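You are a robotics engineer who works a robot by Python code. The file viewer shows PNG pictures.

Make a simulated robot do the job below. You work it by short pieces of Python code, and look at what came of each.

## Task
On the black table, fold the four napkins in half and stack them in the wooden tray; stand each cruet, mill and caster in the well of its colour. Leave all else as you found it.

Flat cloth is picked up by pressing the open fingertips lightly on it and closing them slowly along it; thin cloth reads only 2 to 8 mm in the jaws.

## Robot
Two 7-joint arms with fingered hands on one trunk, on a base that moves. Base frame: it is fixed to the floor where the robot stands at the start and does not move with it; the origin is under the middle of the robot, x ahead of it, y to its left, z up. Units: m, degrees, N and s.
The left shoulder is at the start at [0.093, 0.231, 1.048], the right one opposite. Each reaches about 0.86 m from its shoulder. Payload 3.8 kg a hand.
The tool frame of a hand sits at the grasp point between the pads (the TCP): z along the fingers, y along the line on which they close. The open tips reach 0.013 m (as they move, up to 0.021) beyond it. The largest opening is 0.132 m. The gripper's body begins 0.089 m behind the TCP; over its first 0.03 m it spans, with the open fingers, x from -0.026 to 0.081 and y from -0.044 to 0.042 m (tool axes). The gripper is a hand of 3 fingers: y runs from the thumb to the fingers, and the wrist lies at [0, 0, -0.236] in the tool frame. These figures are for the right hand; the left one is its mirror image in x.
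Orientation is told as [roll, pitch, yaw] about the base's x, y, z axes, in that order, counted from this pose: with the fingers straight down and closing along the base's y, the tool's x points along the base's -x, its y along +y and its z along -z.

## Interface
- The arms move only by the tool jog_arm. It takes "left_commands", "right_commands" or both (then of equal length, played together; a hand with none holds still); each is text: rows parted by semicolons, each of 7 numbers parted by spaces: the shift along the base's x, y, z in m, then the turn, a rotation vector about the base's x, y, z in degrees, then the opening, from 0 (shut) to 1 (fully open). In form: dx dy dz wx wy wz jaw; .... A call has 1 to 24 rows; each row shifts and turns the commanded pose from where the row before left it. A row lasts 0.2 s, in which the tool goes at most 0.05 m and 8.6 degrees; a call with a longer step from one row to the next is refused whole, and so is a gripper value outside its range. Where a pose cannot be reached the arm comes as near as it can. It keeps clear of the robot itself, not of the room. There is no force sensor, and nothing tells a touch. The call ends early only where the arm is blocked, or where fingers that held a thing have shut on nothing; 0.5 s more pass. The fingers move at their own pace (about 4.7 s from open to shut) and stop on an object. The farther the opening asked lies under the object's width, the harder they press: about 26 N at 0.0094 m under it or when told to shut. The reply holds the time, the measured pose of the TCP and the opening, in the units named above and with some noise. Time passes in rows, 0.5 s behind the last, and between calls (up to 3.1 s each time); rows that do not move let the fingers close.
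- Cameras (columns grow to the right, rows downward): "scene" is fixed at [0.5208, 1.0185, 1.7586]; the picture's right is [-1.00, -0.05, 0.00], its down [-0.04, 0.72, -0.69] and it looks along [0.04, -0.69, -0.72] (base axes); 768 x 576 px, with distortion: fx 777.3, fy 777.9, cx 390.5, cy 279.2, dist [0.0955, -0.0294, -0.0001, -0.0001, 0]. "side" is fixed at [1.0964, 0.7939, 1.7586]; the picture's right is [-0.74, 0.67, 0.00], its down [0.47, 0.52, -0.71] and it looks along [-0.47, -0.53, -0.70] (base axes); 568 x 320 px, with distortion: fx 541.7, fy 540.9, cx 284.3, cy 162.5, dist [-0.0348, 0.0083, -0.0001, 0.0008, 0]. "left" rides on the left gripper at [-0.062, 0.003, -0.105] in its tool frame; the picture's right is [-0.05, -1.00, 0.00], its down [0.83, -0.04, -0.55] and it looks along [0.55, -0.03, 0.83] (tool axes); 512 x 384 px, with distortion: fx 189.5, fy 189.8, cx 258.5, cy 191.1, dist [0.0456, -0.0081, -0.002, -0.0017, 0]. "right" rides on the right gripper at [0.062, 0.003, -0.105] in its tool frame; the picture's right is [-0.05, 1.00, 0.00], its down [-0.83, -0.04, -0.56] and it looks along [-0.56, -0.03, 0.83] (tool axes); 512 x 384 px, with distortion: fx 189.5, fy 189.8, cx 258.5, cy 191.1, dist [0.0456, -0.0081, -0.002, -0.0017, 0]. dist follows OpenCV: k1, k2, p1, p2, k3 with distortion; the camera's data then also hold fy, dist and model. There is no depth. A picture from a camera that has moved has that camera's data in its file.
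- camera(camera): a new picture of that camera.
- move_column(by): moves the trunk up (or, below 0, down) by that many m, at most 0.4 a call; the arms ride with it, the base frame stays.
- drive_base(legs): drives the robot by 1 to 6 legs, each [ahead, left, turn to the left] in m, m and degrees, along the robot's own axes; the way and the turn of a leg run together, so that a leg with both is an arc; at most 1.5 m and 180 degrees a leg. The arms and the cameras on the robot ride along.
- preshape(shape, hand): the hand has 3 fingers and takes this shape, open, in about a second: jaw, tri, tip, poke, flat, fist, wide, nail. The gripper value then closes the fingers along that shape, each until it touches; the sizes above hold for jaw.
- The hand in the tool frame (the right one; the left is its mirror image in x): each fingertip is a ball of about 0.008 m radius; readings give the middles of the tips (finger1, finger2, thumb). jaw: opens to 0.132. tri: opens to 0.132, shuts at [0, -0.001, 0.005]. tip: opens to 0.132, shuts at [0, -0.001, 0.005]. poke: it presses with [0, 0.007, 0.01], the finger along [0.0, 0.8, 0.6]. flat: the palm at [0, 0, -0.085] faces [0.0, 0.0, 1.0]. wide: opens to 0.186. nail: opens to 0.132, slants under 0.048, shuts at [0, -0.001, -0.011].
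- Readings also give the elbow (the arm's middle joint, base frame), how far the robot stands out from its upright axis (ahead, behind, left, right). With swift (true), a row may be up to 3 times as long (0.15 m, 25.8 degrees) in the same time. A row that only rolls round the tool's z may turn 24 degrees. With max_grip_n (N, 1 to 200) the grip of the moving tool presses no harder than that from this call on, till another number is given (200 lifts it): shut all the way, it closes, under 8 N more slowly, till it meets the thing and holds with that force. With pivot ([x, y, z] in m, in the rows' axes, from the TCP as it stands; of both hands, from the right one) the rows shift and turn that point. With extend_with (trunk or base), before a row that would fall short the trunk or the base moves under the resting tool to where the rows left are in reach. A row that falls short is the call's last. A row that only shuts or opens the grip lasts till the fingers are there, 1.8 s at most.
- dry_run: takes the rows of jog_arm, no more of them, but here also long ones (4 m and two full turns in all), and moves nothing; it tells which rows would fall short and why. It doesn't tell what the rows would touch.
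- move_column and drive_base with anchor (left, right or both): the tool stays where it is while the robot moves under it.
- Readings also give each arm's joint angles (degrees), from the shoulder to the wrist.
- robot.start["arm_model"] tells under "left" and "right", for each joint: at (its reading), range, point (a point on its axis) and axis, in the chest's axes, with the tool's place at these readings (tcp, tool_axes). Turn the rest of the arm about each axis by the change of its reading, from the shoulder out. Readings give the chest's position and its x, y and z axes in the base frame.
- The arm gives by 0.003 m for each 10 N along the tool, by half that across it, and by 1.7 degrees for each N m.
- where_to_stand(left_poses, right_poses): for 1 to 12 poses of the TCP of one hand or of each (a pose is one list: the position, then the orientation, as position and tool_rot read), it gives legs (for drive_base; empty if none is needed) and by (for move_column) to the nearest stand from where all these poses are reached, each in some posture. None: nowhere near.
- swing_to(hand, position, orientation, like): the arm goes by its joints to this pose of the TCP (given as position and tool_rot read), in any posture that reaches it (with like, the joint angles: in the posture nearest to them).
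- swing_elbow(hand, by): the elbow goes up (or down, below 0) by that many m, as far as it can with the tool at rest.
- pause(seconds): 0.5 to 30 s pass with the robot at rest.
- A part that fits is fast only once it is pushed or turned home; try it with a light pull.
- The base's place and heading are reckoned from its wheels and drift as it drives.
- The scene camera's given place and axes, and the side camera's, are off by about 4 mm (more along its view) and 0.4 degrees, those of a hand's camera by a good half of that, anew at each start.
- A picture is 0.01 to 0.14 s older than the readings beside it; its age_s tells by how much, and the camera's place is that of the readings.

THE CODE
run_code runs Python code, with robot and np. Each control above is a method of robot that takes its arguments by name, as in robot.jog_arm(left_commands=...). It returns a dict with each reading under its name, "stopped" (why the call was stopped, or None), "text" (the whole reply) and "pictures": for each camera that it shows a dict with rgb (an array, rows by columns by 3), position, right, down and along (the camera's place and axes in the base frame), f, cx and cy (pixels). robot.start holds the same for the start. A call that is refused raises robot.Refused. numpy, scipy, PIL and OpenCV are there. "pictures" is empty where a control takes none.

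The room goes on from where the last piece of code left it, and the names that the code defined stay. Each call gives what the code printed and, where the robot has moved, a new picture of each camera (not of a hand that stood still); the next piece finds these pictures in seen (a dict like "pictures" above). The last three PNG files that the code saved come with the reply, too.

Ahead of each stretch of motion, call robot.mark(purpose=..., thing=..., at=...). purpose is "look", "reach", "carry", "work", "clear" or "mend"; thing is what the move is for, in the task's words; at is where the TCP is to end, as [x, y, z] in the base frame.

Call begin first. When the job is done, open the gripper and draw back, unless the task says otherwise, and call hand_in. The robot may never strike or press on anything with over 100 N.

Request:
begin()

```text
The code runs in /workdir/runs/start0.
time: 0.0
left_position: [0.2896, 0.2326, 1.1196]
left_tool_rot: [0.0, -0.2, -0.2]
left_grip_width: 0.132
left_shape: jaw
left_fingertips: [[-0.0127, 0.0744, 0.0051], [0.0117, 0.0737, 0.0056], [-0.0006, -0.0751, 0.0036]]
left_joint angles: [161.8, 90.1, -71.2, 119.3, -36.5, 115.4, -11.7]
left_elbow: [0.22, 0.4829, 1.2071]
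right_position: [0.3743, -0.0108, 1.0594]
right_tool_rot: [-0.2, -0.3, -0.1]
right_grip_width: 0.132
right_shape: jaw
right_fingertips: [[0.0124, 0.0745, 0.0052], [-0.0117, 0.0748, 0.005], [-0.0007, -0.0751, 0.0044]]
right_joint angles: [151.5, 50.1, -72.9, 102.4, 126.5, -99.9, 0.8]
right_elbow: [0.353, -0.3008, 1.2281]
trunk travel left (down, up): [-0.329, 0.153]
robot x, y, heading: [-0.0029, 0.0013, 0.1]
stands out: [0.44, 0.28, 0.55, 0.36]
chest position: [0.0505, -0.0001, 1.0288]
chest axes: [[0.8602, 0.0, -0.51], [0.0, 1.0, 0.0], [0.51, 0.0, 0.8602]]
at 0 s; pictures: scene, right, left, side
```

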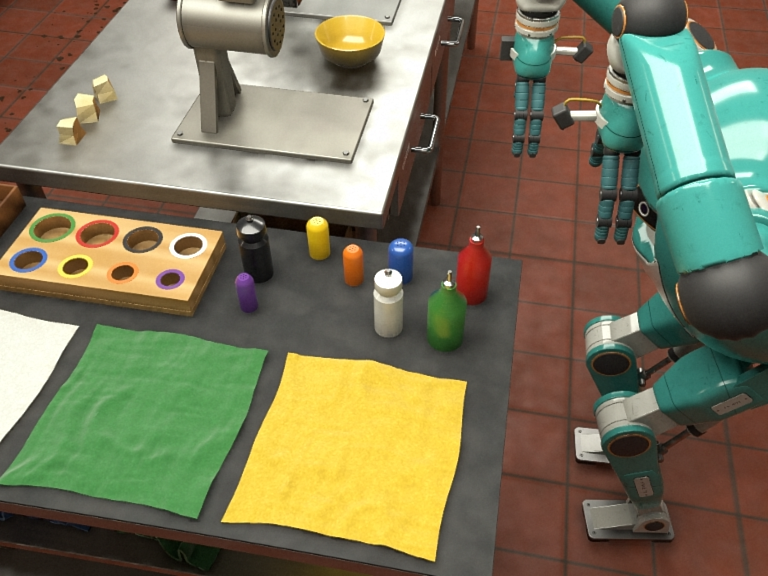

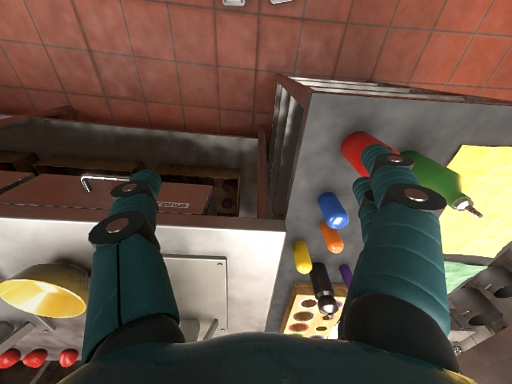

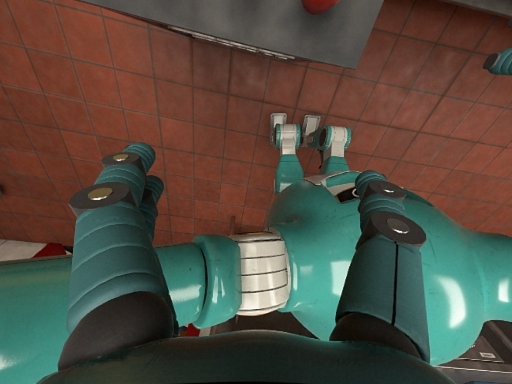

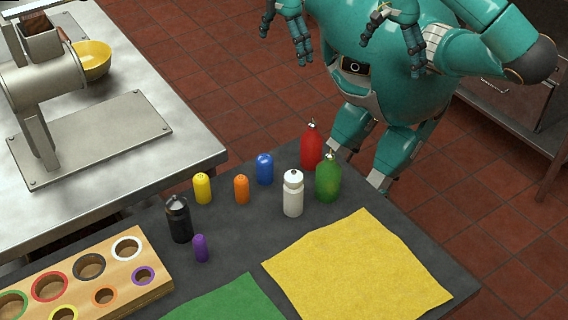

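```python
import json, cv2, os
from PIL import Image
s=robot.start
print(s.keys())
for k,v in s.items():
    if k not in('pictures','text'): print(k, v)
for k,p in s['pictures'].items():
    print(k,{a:(b if a!='rgb' else b.shape) for a,b in p.items()})
print([m for m in dir(robot) if not m.startswith('_')])
def save(img,name,scale=1,crop=None):
    if crop: img=img[crop[1]:crop[3],crop[0]:crop[2]]
    im=Image.fromarray(np.ascontiguousarray(img))
    if scale!=1: im=im.resize((int(im.width*scale),int(im.height*scale)),Image.LANCZOS)
    im.save(name)
save(s['pictures']['scene']['rgb'],'a.png',2)
save(s['pictures']['side']['rgb'],'b.png',2.5)
save(s['pictures']['right']['rgb'],'c.png',2.5)
print(os.getcwd())
```

```text
dict_keys(['stopped', 'text', 'time', 'left_position', 'left_tool_rot', 'left_grip_width', 'left_shape', 'left_fingertips', 'left_joint angles', 'left_elbow', 'right_position', 'right_tool_rot', 'right_grip_width', 'right_shape', 'right_fingertips', 'right_joint angles', 'right_elbow', 'trunk travel left (down, up)', 'robot x, y, heading', 'stands out', 'chest position', 'chest axes', 'pictures', 'arm_model'])
stopped None
time 0.0
left_position [0.2896, 0.2326, 1.1196]
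left_tool_rot [0.0, -0.2, -0.2]
left_grip_width 0.132
left_shape jaw
left_fingertips [[-0.0127, 0.0744, 0.0051], [0.0117, 0.0737, 0.0056], [-0.0006, -0.0751, 0.0036]]
left_joint angles [161.8, 90.1, -71.2, 119.3, -36.5, 115.4, -11.7]
left_elbow [0.22, 0.4829, 1.2071]
right_position [0.3743, -0.0108, 1.0594]
right_tool_rot [-0.2, -0.3, -0.1]
right_grip_width 0.132
right_shape jaw
right_fingertips [[0.0124, 0.0745, 0.0052], [-0.0117, 0.0748, 0.005], [-0.0007, -0.0751, 0.0044]]
right_joint angles [151.5, 50.1, -72.9, 102.4, 126.5, -99.9, 0.8]
right_elbow [0.353, -0.3008, 1.2281]
trunk travel left (down, up) [-0.329, 0.153]
robot x, y, heading [-0.0029, 0.0013, 0.1]
stands out [0.44, 0.28, 0.55, 0.36]
chest position [0.0505, -0.0001, 1.0288]
chest axes [[0.8602, 0.0, -0.51], [0.0, 1.0, 0.0], [0.51, 0.0, 0.8602]]
arm_model {'left': {'at': [161.78, 90.09, -71.21, 119.27, -36.55, 115.37, -11.66], 'range': [[-66.0, 170.0], [-23.0, 147.0], [-147.0, 147.0], [2.0, 144.0], [-164.0, 164.0], [-115.0, 115.0], [-172.0, 172.0]], 'point': [[0.02, 0.1739, 0.0], [0.0264, 0.2312, 0.038], [0.0353, 0.3115, 0.0911], [0.0553, 0.4827, 0.2398], [0.0512, 0.4118, 0.3098], [0.038, 0.2326, 0.4029], [0.0663, 0.2326, 0.3557]], 'axis': [[0.0, -0.9553, -0.2955], [-0.9499, -0.0924, 0.2987], [-0.092, -0.8306, -0.5493], [0.9955, -0.0894, -0.0314], [0.0651, 0.8856, -0.4599], [0.8408, 0.1996, 0.5032], [-0.5134, -0.0005, 0.8581]], 'slides': [False, False, False, False, False, False, False], 'tcp': [0.1594, 0.2327, 0.2001], 'tool_axes': [[-0.8581, 0.0026, -0.5134], [0.002, 1.0, 0.0018], [0.5134, 0.0005, -0.8581]]}, 'right': {'at': [151.53, 50.11, -72.88, 102.41, 126.46, -99.9, 0.79], 'range': [[-66.0, 170.0], [-23.0, 147.0], [-147.0, 147.0], [2.0, 144.0], [-164.0, 164.0], [-115.0, 115.0], [-172.0, 172.0]], 'point':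 [[0.02, -0.1739, 0.0], [0.0297, -0.2316, 0.0366], [0.0684, -0.2607, 0.1203], [0.1584, -0.3008, 0.3255], [0.1607, -0.2096, 0.3659], [0.1411, -0.0102, 0.3941], [0.1694, -0.0103, 0.347]], 'axis': [[0.0, -0.9553, 0.2955], [0.879, -0.1409, -0.4555], [0.4002, -0.3011, 0.8655], [-0.9163, -0.1429, 0.374], [-0.0969, 0.9855, 0.1393], [0.857, 0.0114, 0.5152], [0.5152, -0.0026, -0.857]], 'slides': [False, False, False, False, False, False, False], 'tcp': [0.2629, -0.0108, 0.1915], 'tool_axes': [[-0.857, 0.0025, -0.5152], [0.0035, 1.0, -0.001], [0.5152, -0.0026, -0.857]]}}
scene {'position': array([0.5208, 1.0185, 1.7586]), 'right': array([-0.9987, -0.0519,  0.    ]), 'down': array([-0.0374,  0.7198, -0.6931]), 'along': array([ 0.036 , -0.6922, -0.7208]), 'f': 777.3, 'cx': 390.5, 'cy': 279.2, 'fy': 777.9, 'dist': array([ 0.0955, -0.0294, -0.0001, -0.0001,  0.    ]), 'model': 'radial', 'age_s': 0.08, 'rgb': (576, 768, 3)}
right {'position': array([ 0.3112, -0.0074,  1.1643]), 'right': array([ 0.054 ,  0.9985, -0.002 ]), 'down': array([ 0.8272, -0.0436,  0.5602]), 'along': array([ 0.5593, -0.0319, -0.8284]), 'f': 189.5, 'cx': 258.5, 'cy': 191.1, 'fy': 189.8, 'dist': array([ 0.0456, -0.0081, -0.002 , -0.0017,  0.    ]), 'model': 'radial', 'age_s': 0.042, 'rgb': (384, 512, 3)}
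left {'position': array([0.3507, 0.2364, 1.2239]), 'right': array([ 4.980e-02, -9.988e-01, -7.000e-04]), 'down': array([-0.8328, -0.0419,  0.552 ]), 'along': array([-0.5513, -0.027 , -0.8338]), 'f': 189.5, 'cx': 258.5, 'cy': 191.1, 'fy': 189.8, 'dist': array([ 0.0456, -0.0081, -0.002 , -0.0017,  0.    ]), 'model': 'radial', 'age_s': 0.027, 'rgb': (384, 512, 3)}
side {'position': array([1.0964, 0.7939, 1.7586]), 'right': array([-0.7435,  0.6687,  0.    ]), 'down': array([ 0.4708,  0.5236, -0.7101]), 'along': array([-0.4748, -0.528 , -0.7041]), 'f': 541.7, 'cx': 284.3, 'cy': 162.5, 'fy': 540.9, 'dist': array([-0.0348,  0.0083, -0.0001,  0.0008,  0.    ]), 'model': 'radial', 'age_s': 0.119, 'rgb': (320, 568, 3)}
['Refused', 'start']
/workdir/runs/start0
at 0 s; pictures: a.png, b.png, c.png
```

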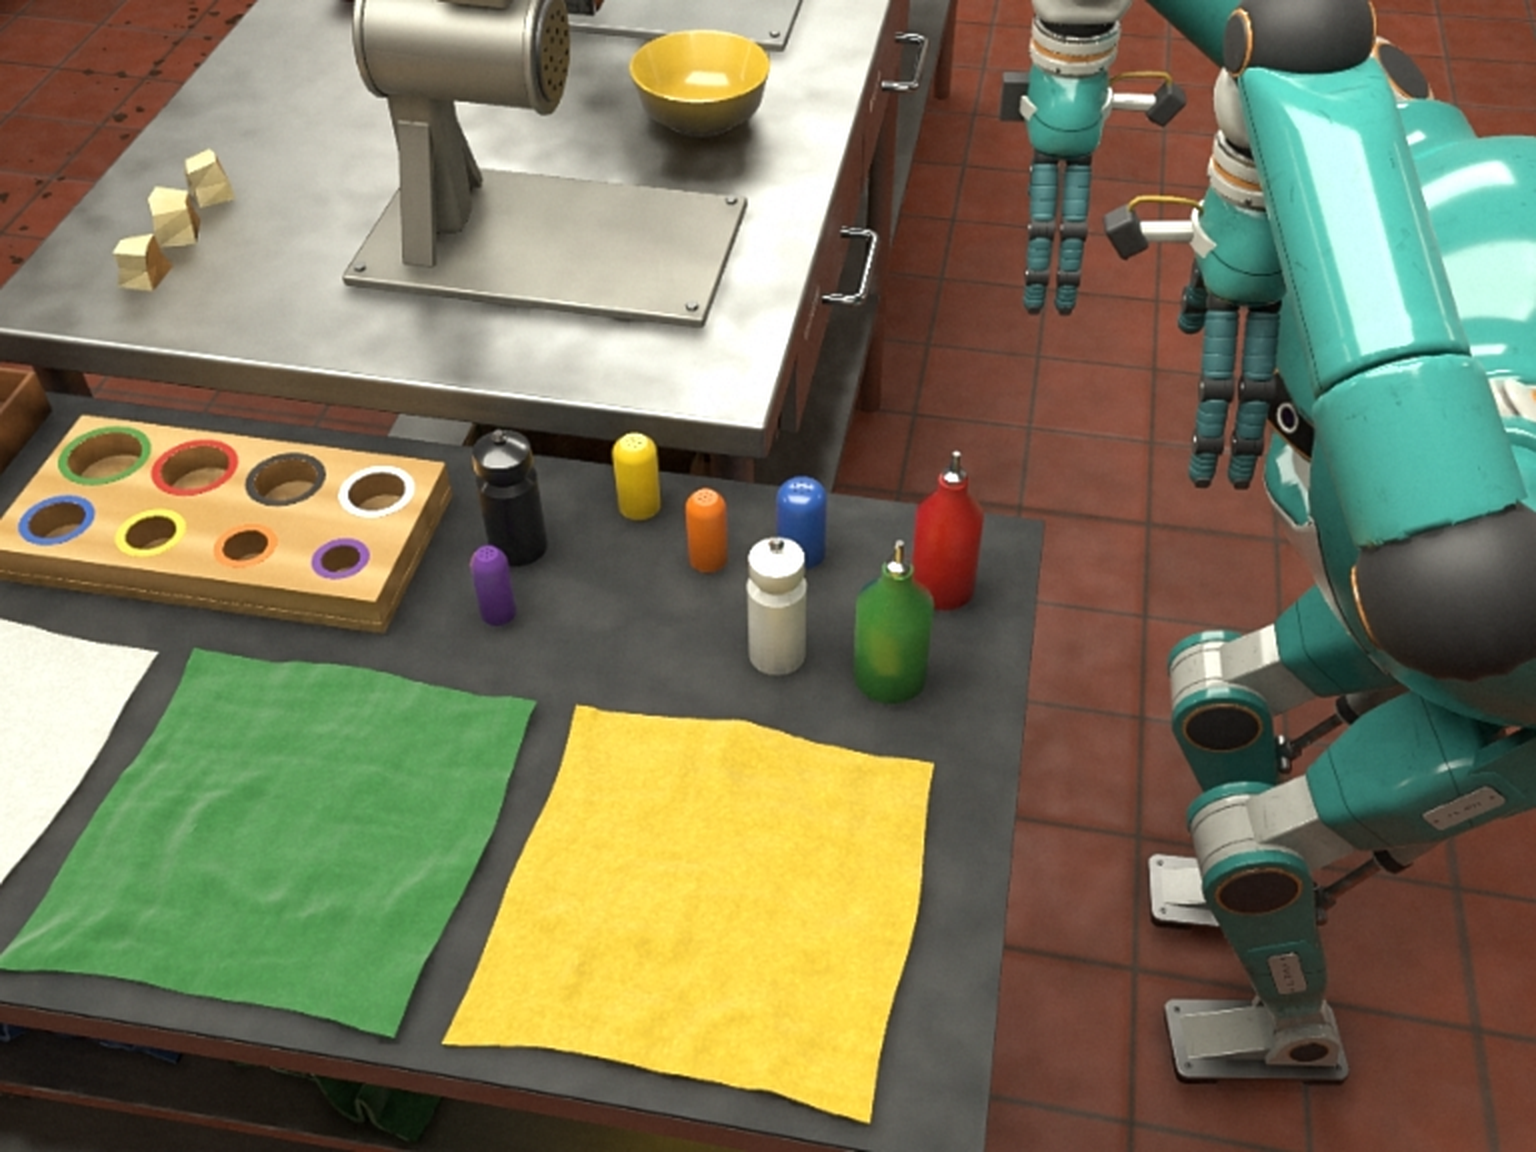

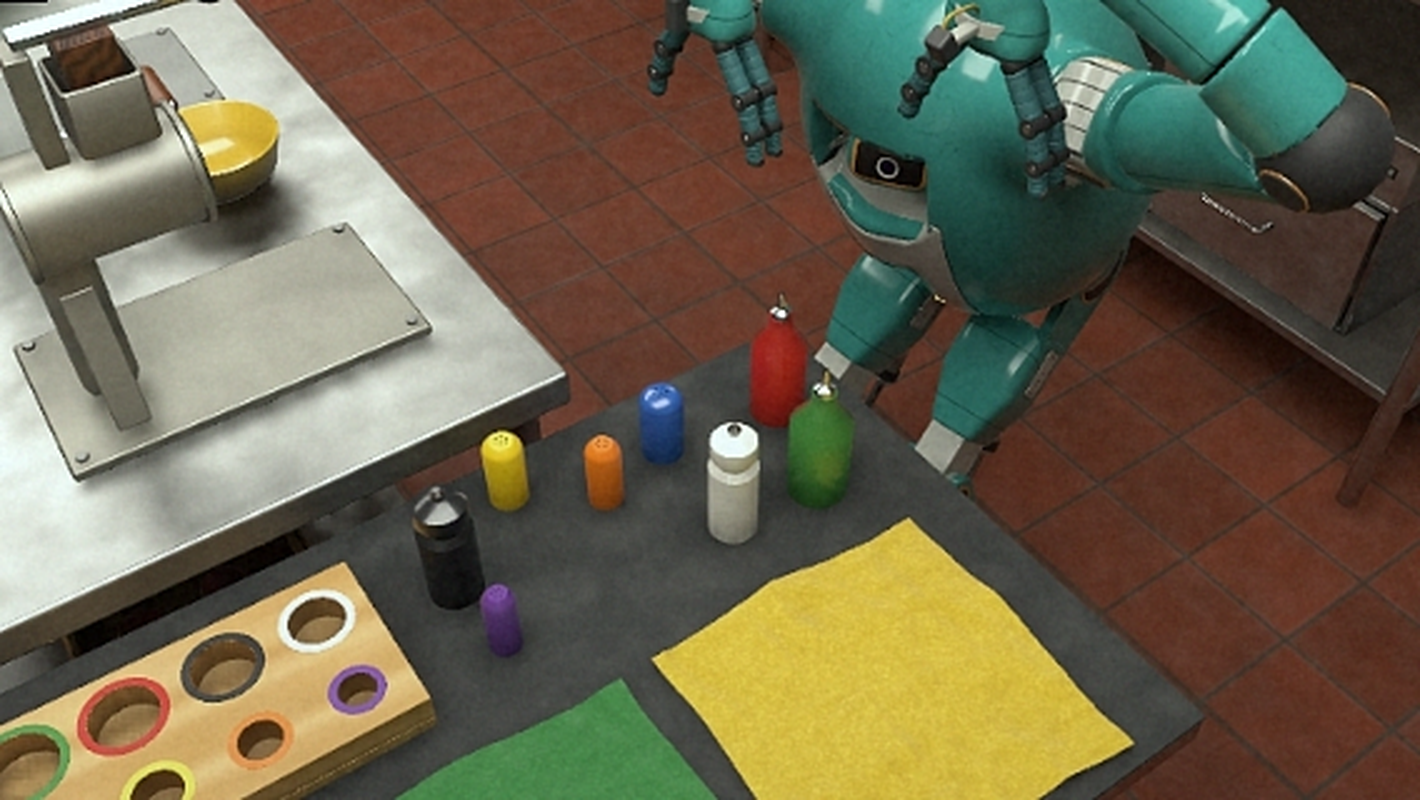

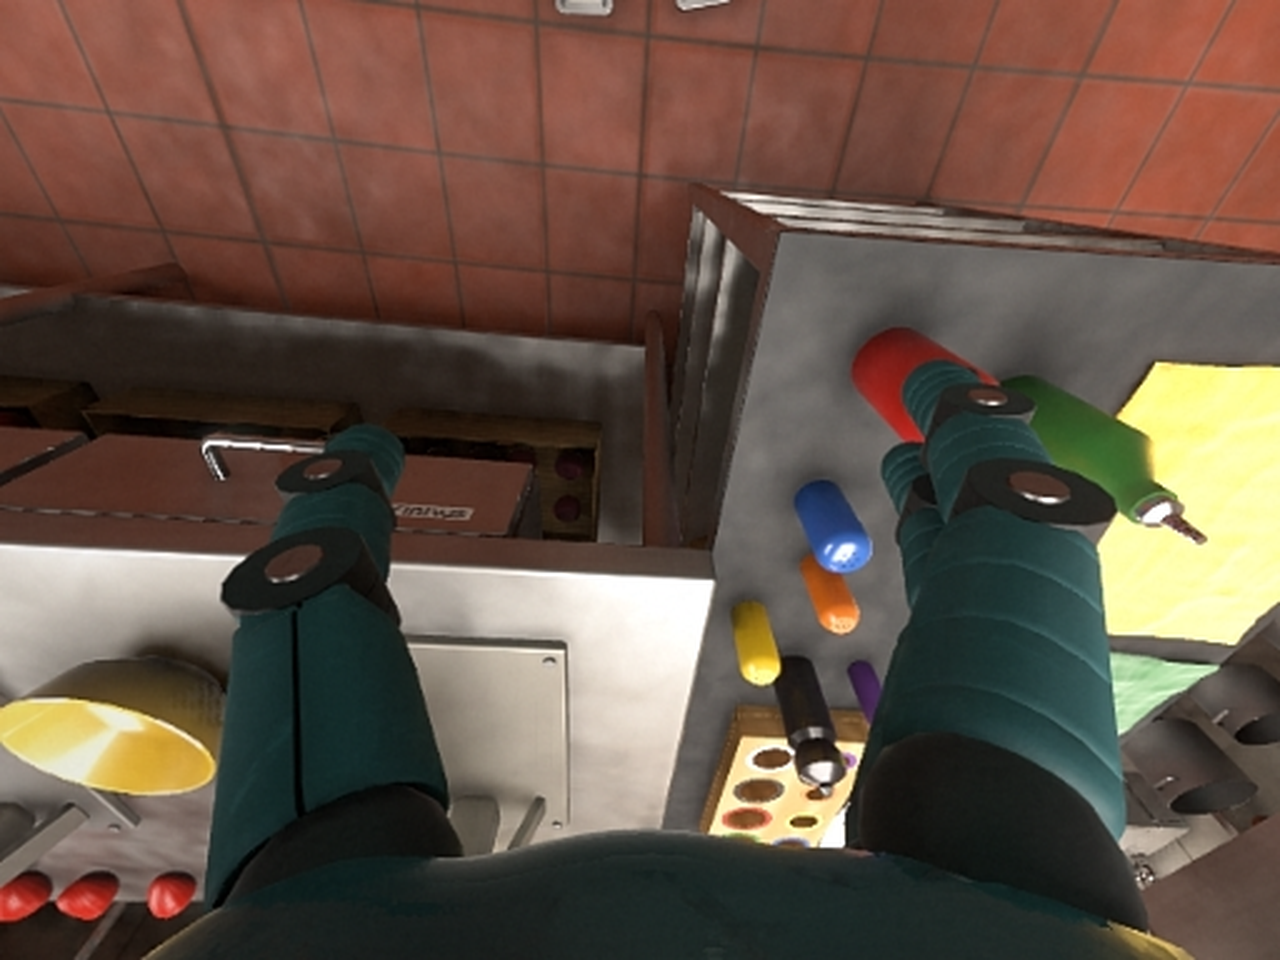

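```python
from scipy.spatial.transform import Rotation as Rot
from scipy.optimize import least_squares
def K(c): return np.array([[c['f'],0,c['cx']],[0,c.get('fy',c['f']),c['cy']],[0,0,1]])
def Rm(c):
    R=np.array([c['right'],c['down'],c['along']],float)
    u,_,vt=np.linalg.svd(R); return u@vt
def ray(c,uv):
    p=cv2.undistortPointsIter(np.array([[uv]],float),K(c),np.array(c['dist'],float),None,None,(3,50,1e-9))[0,0]
    d=Rm(c).T@np.array([p[0],p[1],1]); return np.array(c['position'],float),d/np.linalg.norm(d)
def onz(c,uv,z):
    o,d=ray(c,uv); return o+d*(z-o[2])/d[2]
def proj(c,P):
    P=np.atleast_2d(np.array(P,float)); q=(P-np.array(c['position']))@Rm(c).T
    return cv2.projectPoints(q,np.zeros(3),np.zeros(3),K(c),np.array(c['dist'],float))[0][:,0]
def tri(*obs):
    A=np.zeros((3,3));b=np.zeros(3);rs=[]
    for c,uv in obs:
        o,d=ray(c,uv);M=np.eye(3)-np.outer(d,d);A+=M;b+=M@o;rs.append((o,M))
    p=np.linalg.solve(A,b); return p,max(np.linalg.norm(M@(p-o)) for o,M in rs)
np.set_printoptions(precision=4,suppress=True,linewidth=160)
P0=s['pictures']; sc=P0['scene']; sd=P0['side']; rc=P0['right']; lc=P0['left']
def S(u,v): return (sc,((u+.5)/2-.5,(v+.5)/2-.5))
def D(u,v): return (sd,((u+.5)/2.5-.5,(v+.5)/2.5-.5))
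def Rr(u,v): return (rc,((u+.5)/2.5-.5,(v+.5)/2.5-.5))
pts={'yel c1':[S(576,706),D(653,659)],'yel c2':[S(934,764),D(908,518),Rr(1155,363)],'yel c3':[S(870,1121),D(1133,743)],
'grn c':[S(536,701),D(621,679)],
'white well':[S(376,490),D(316,620)],'purple well':[S(340,558),D(357,689)],'black well':[S(286,479),D(223,666)],'orange well':[S(245,545),D(261,740)],'red well':[S(195,467),D(123,716)],
'rack c':[S(445,462),D(345,563)],'rack c2':[S(378,601),D(430,699)],
'green tip':[S(899,543),D(827,371),Rr(1203,541)],'red tip':[S(956,453),D(783,296)],'white top':[S(776,543),D(735,427)],'black top':[S(500,434),D(437,491)],
'yel top':[S(635,441),D(502,438)],'or top':[S(706,496),D(602,441)],'blue top':[S(802,486),D(662,390)],'purple top':[S(489,552),D(498,591)],
'table c':[S(1043,520),Rr(779,232)],'steel c':[S(764,428),D(568,374),Rr(713,579)]}
for k,v in pts.items():
    p,e=tri(*v); print(k,p,round(e,4))
```

```text
yel c1 [0.7109 0.2964 0.8449] 0.0037
yel c2 [0.4478 0.3324 0.8433] 0.006
yel c3 [0.4881 0.6023 0.8464] 0.0033
grn c [0.7417 0.293  0.8441] 0.0033
white well [0.9005 0.1036 0.8743] 0.0035
purple well [0.9105 0.1818 0.8743] 0.0034
black well [0.9775 0.0925 0.8724] 0.0037
orange well [0.9878 0.172  0.874 ] 0.0029
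red well [1.0563 0.081  0.8705] 0.0032
rack c [0.8518 0.0666 0.8731] 0.0028
rack c2 [0.8721 0.223  0.8702] 0.0025
green tip [0.4792 0.2504 0.9857] 0.0045
red tip [0.4354 0.1545 0.9833] 0.003
white top [0.5643 0.2329 0.963 ] 0.0045
black top [0.7838 0.1244 0.9597] 0.0035
yel top [0.6887 0.071  0.911 ] 0.0047
or top [0.6254 0.1304 0.909 ] 0.0048
blue top [0.5498 0.122  0.9157] 0.0048
purple top [0.786  0.1993 0.9058] 0.0034
table c [0.3526 0.072  0.8335] 0.0037
steel c [0.5875 0.0308 0.8964] 0.0059
at 0 s; pictures: none, as the robot has not moved
```

```python
def ortho(c,z,x0,x1,y0,y1,res=0.001,grid=0.1,name=None):
    # image: columns = -x (like scene cam), rows = +y
    xs=np.arange(x1,x0,-res); ys=np.arange(y0,y1,res)
    X,Y=np.meshgrid(xs,ys); P=np.stack([X.ravel(),Y.ravel(),np.full(X.size,z)],1)
    q=(P-np.array(c['position']))@Rm(c).T
    a=q[:,0]/q[:,2]; b=q[:,1]/q[:,2]; r2=a*a+b*b; k1,k2,p1,p2,k3=c['dist']
    f=1+k1*r2+k2*r2*r2
    u=c['f']*(a*f+2*p1*a*b+p2*(r2+2*a*a))+c['cx']; v=c.get('fy',c['f'])*(b*f+p1*(r2+2*b*b)+2*p2*a*b)+c['cy']
    bad=(q[:,2]<0.01)|(r2>3.2); u[bad]=-10;v[bad]=-10
    im=cv2.remap(c['rgb'],u.reshape(X.shape).astype('f4'),v.reshape(X.shape).astype('f4'),cv2.INTER_CUBIC)
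    if grid:
        ov=im.copy()
        for x in np.arange(np.ceil(x0/grid)*grid,x1,grid):
            i=int(round((x1-x)/res)); cv2.line(ov,(i,0),(i,im.shape[0]),(0,255,255),1)
        for y in np.arange(np.ceil(y0/grid)*grid,y1,grid):
            j=int(round((y-y0)/res)); cv2.line(ov,(0,j),(im.shape[1],j),(0,255,255),1)
        im=cv2.addWeighted(im,.65,ov,.35,0)
        for x in np.arange(np.ceil(x0/grid)*grid,x1,grid):
            i=int(round((x1-x)/res)); cv2.putText(im,'%.2f'%x,(i+2,12),0,.4,(0,255,255),1)
        for y in np.arange(np.ceil(y0/grid)*grid,y1,grid):
            j=int(round((y-y0)/res)); cv2.putText(im,'%.2f'%y,(2,j-2),0,.4,(0,255,255),1)
    if name: Image.fromarray(im).save(name)
    return im
ortho(sc,0.842,0.2,1.4,-0.1,0.8,name='a.png');ortho(sd,0.842,0.2,1.4,-0.1,0.8,name='b.png');
save(lc['rgb'],'c.png',2.5)
```

```text
at 0 s; pictures: a.png, b.png, c.png
```

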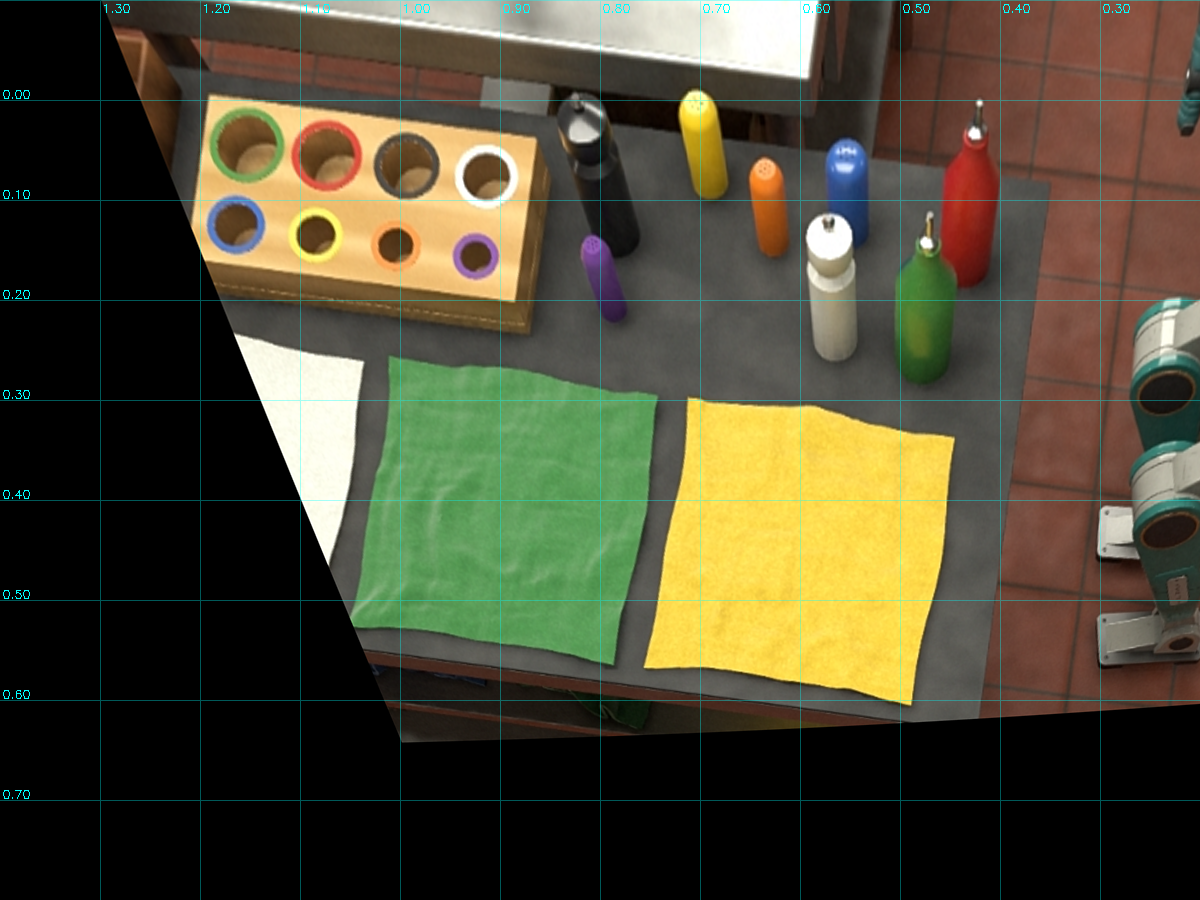

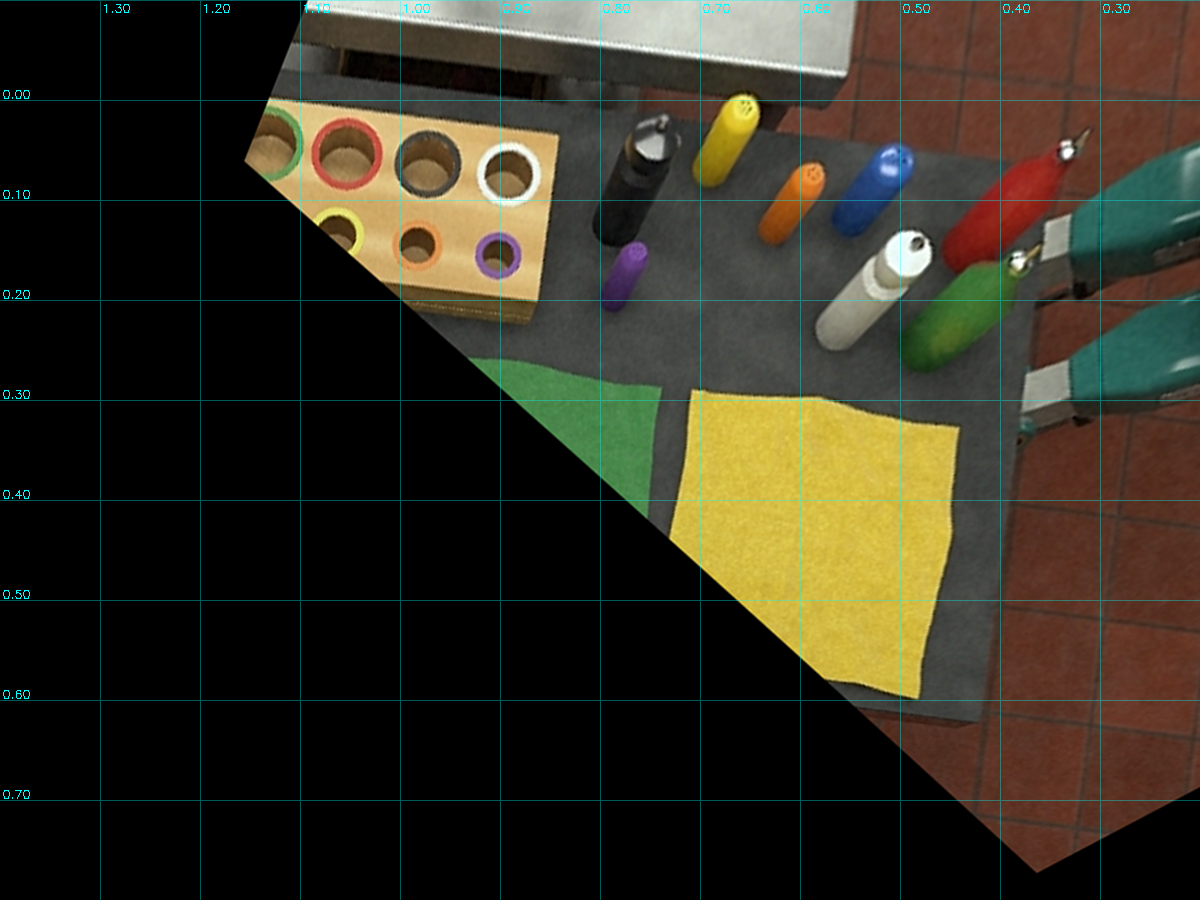

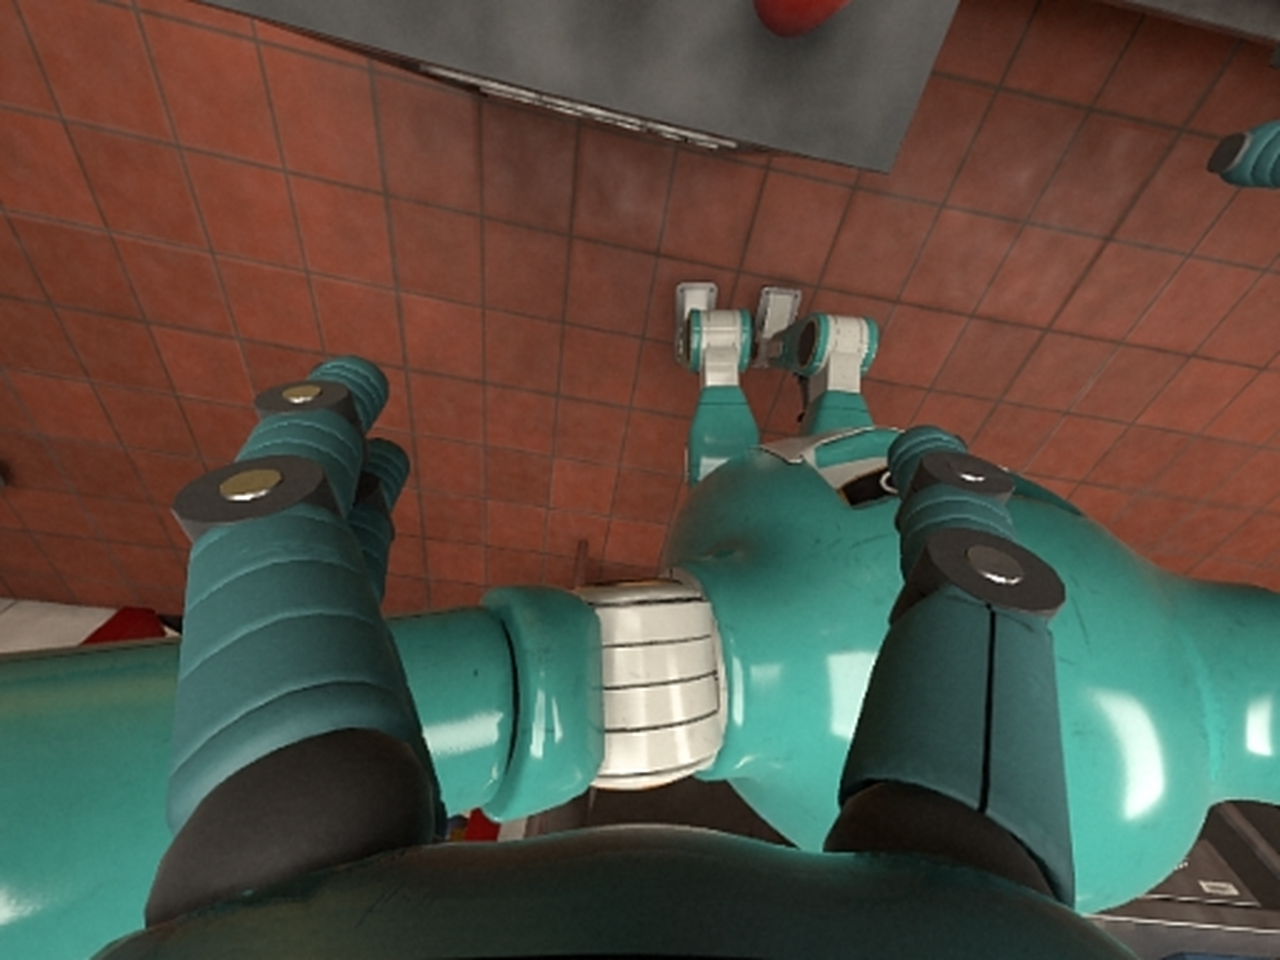

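```python
a=ortho(lc,0,-1.6,2.4,-1.0,2.6,res=0.004,grid=0.5,name='a.png')
b=ortho(rc,0,-1.6,2.4,-1.0,2.6,res=0.004,grid=0.5,name='b.png')
c=ortho(sd,0,-1.6,2.4,-2.0,1.6,res=0.004,grid=0.5,name='c.png')
```

```text
at 0 s; pictures: a.png, b.png, c.png
```

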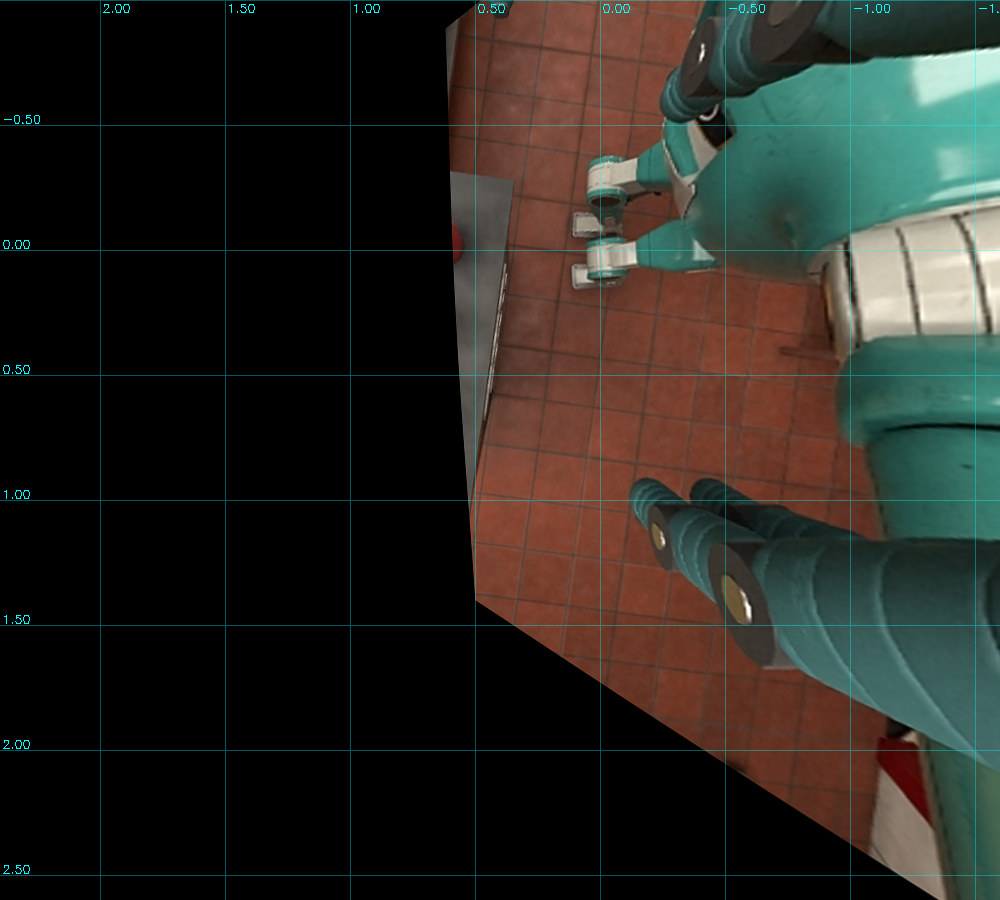

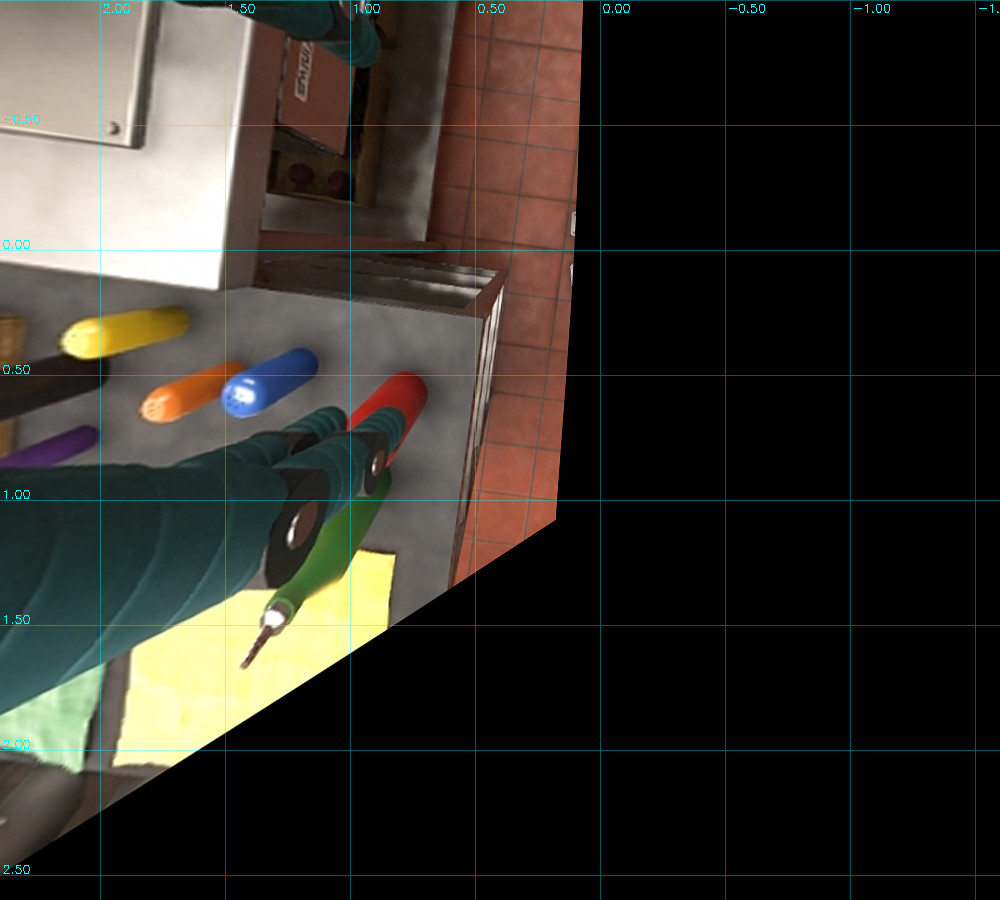

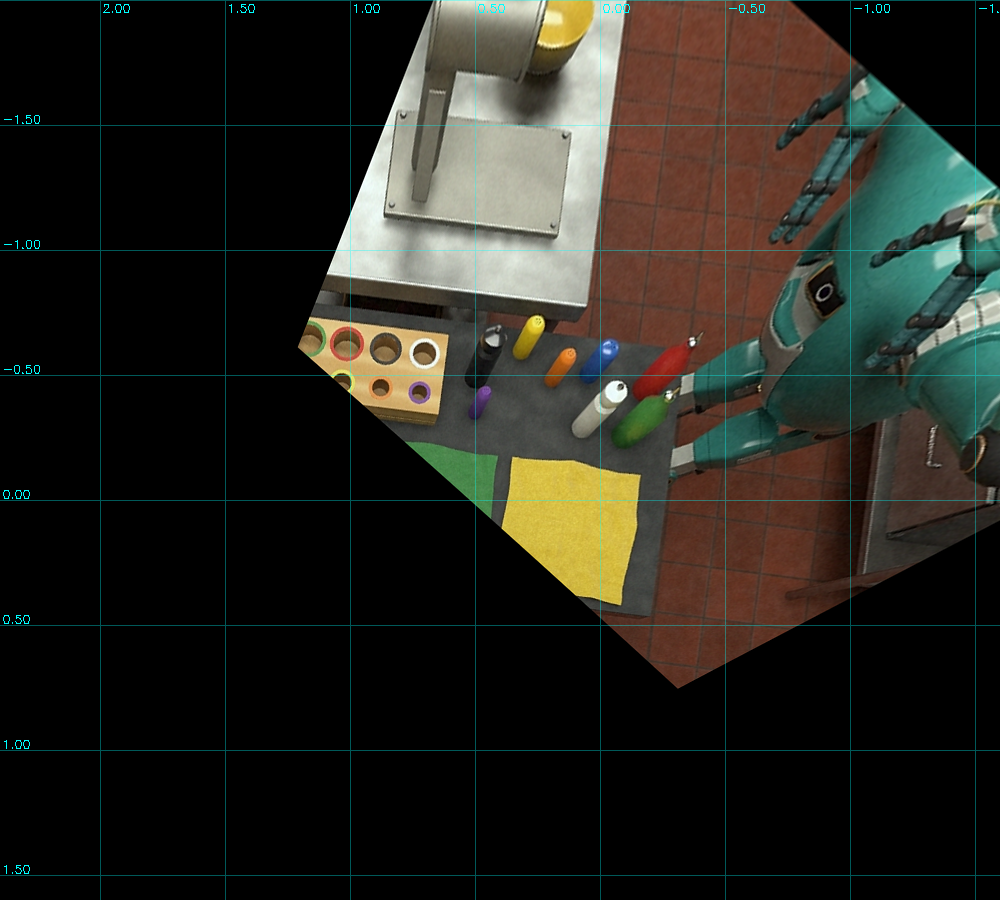

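```python
def gam(im,g=0.6): return (255*(im/255.)**g).astype('u1')
save(gam(rc['rgb']),'a.png',6,(380,220,512,384))
save(gam(lc['rgb']),'b.png',4,(0,0,260,300))
```

```text
at 0 s; pictures: a.png, b.png
```

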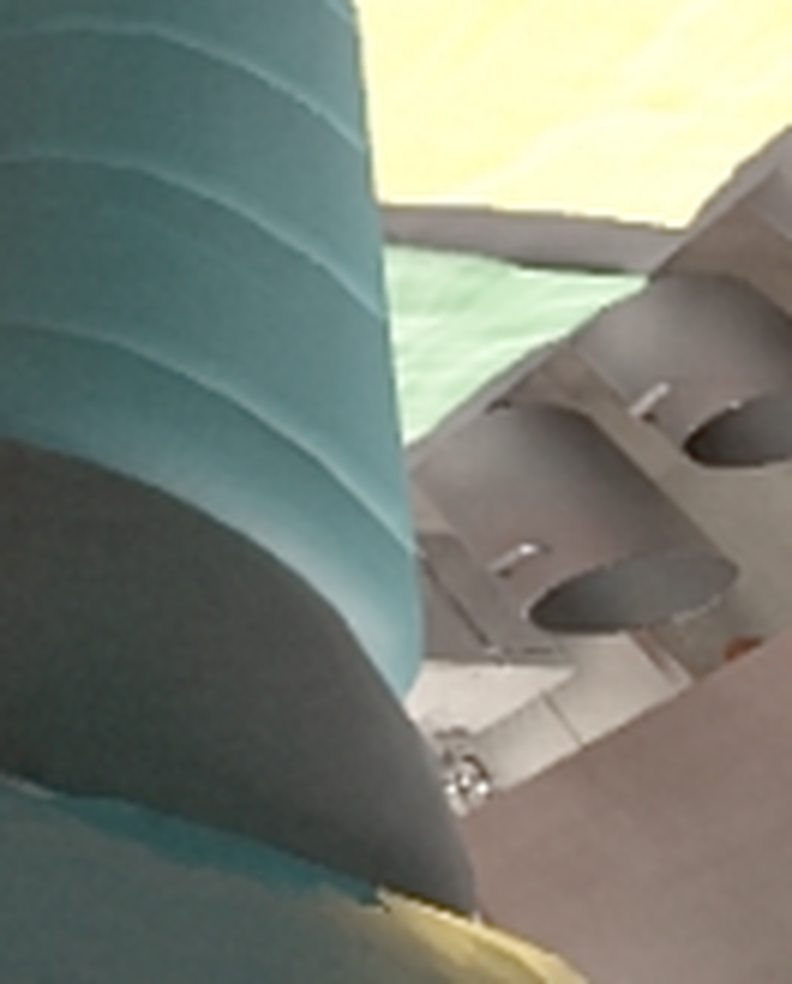

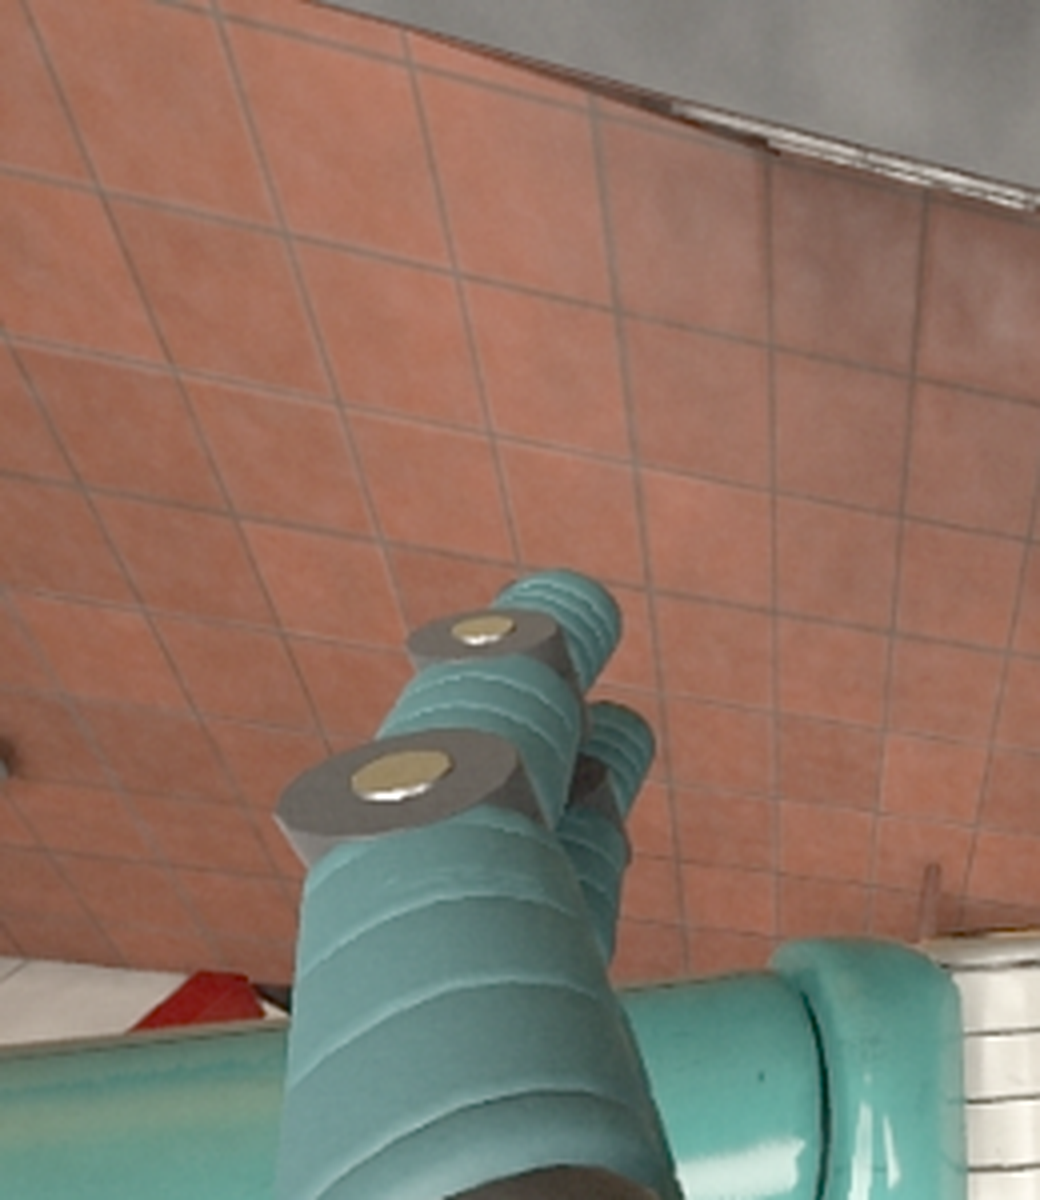

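```python
def Lc(u,v): return (lc,((u+.5)/2.5-.5,(v+.5)/2.5-.5))
print('belly ring',tri(S(1288,417),D(886,166),Lc(888,481)))
print('knee L',tri(S(1215,835),Lc(720,325)))
print('knee R',tri(S(1190,675),Lc(848,330)))
for uv in [(470,310),(497,285),(505,370),(470,335)]:
    o,d=ray(rc,uv); print(uv,d, 'z=.9',onz(rc,uv,0.9),'z=0',onz(rc,uv,0.0))
AM=s['arm_model']
R0=np.diag([-1.,1,-1])
def rpy2R(rpy): return Rot.from_euler('xyz',rpy,degrees=True).as_matrix()@R0
def R2rpy(R): return Rot.from_matrix(R@R0.T).as_euler('xyz',degrees=True)
def fk_chest(h,q,full=False):
    m=AM[h]; R=np.eye(3); t=np.zeros(3); pts=[];axs=[]
    for i in range(7):
        a=np.array(m['axis'][i]);a=a/np.linalg.norm(a);p=np.array(m['point'][i])
        pts.append(R@p+t);axs.append(R@a)
        Ri=Rot.from_rotvec(a*np.radians(q[i]-m['at'][i])).as_matrix()
        t=R@(p-Ri@p)+t; R=R@Ri
    p=R@np.array(m['tcp'])+t; Rt=R@np.array(m['tool_axes']).T
    return (p,Rt,np.array(pts),np.array(axs)) if full else (p,Rt)
def chest(r): return np.array(r['chest position']),np.array(r['chest axes']).T
cp,cR=chest(s)
for h in('left','right'):
    p,R,pts,_=fk_chest(h,s[h+'_joint angles'],True); print(h,cp+cR@p,R2rpy(cR@R)); print(cp+pts@cR.T)
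    print('zero',fk_chest(h,np.zeros(7),True))
```

```text
belly ring (array([0.1659, 0.0437, 0.9345]), np.float64(0.010404057061414009))
knee L (array([0.1339, 0.1061, 0.4329]), np.float64(0.0006988030788013466))
knee R (array([ 0.1303, -0.1089,  0.4237]), np.float64(0.0026227060601232755))
(470, 310) [ 0.7041  0.6383 -0.311 ] z=.9 [0.9095 0.535  0.9   ] z=0 [2.9469 2.3819 0.    ]
(497, 285) [ 0.6221  0.7028 -0.3451] z=.9 [0.7877 0.5309 0.9   ] z=0 [2.4102 2.364  0.    ]
(505, 370) [ 0.7494  0.6374 -0.1793] z=.9 [1.4157 0.9319 0.9   ] z=0 [5.1767 4.1305 0.    ]
(470, 335) [ 0.7456  0.614  -0.2589] z=.9 [1.0725 0.6195 0.9   ] z=0 [3.6649 2.7542 0.    ]
left [0.2894 0.2327 1.1196] [ 0.0623 -0.2095 -0.2295]
[[0.0677 0.1738 1.0186]
 [0.0926 0.2311 1.048 ]
 [0.1273 0.3114 1.0892]
 [0.2203 0.4826 1.2069]
 [0.2524 0.4117 1.2692]
 [0.2884 0.2325 1.356 ]
 [0.2887 0.2325 1.301 ]]
zero (array([ 0.0199,  0.243 , -0.8564]), array([[ 0.    ,  1.    , -0.    ],
       [ 1.    , -0.0001,  0.0001],
       [ 0.0001,  0.    , -1.    ]]), array([[ 0.02  ,  0.1739,  0.    ],
       [ 0.02  ,  0.243 ,  0.    ],
       [ 0.02  ,  0.2429, -0.0967],
       [ 0.0496,  0.243 , -0.3224],
       [ 0.02  ,  0.243 , -0.4176],
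       [ 0.02  ,  0.243 , -0.62  ],
       [ 0.0199,  0.2429, -0.675 ]]), array([[ 0.    , -0.9553, -0.2955],
       [ 1.    , -0.    ,  0.    ],
       [ 0.0001,  0.0001,  1.    ],
       [-0.    , -1.    , -0.    ],
       [ 0.0001, -0.0001,  1.    ],
       [ 0.    , -1.    , -0.    ],
       [ 0.    , -0.0001,  1.    ]]))
right [ 0.3742 -0.0109  1.0592] [-0.17   -0.2731 -0.1638]
[[ 0.0677 -0.174   1.0186]
 [ 0.0947 -0.2317  1.0451]
 [ 0.1707 -0.2608  1.0974]
 [ 0.3529 -0.3009  1.2279]
 [ 0.3755 -0.2097  1.2614]
 [ 0.3731 -0.0102  1.2956]
 [ 0.3734 -0.0104  1.2406]]
zero (array([ 0.02  , -0.2429, -0.8564]), array([[ 0.0001,  1.    ,  0.    ],
       [ 0.9999, -0.    ,  0.    ],
       [ 0.    , -0.    , -0.9999]]), array([[ 0.02  , -0.1739,  0.    ],
       [ 0.02  , -0.2429,  0.    ],
       [ 0.02  , -0.2429, -0.0967],
       [ 0.0495, -0.2429, -0.3224],
       [ 0.0199, -0.2428, -0.4177],
       [ 0.0199, -0.2429, -0.62  ],
       [ 0.02  , -0.2428, -0.6749]]), array([[ 0.    , -0.9553,  0.2955],
       [-1.    ,  0.    ,  0.0001],
       [-0.0001,  0.0001, -1.    ],
       [ 0.    , -1.    , -0.0001],
       [-0.    ,  0.    , -1.    ],
       [ 0.0001, -1.    ,  0.    ],
       [ 0.    ,  0.    , -1.    ]]))
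at 0 s; pictures: none, as the robot has not moved
```

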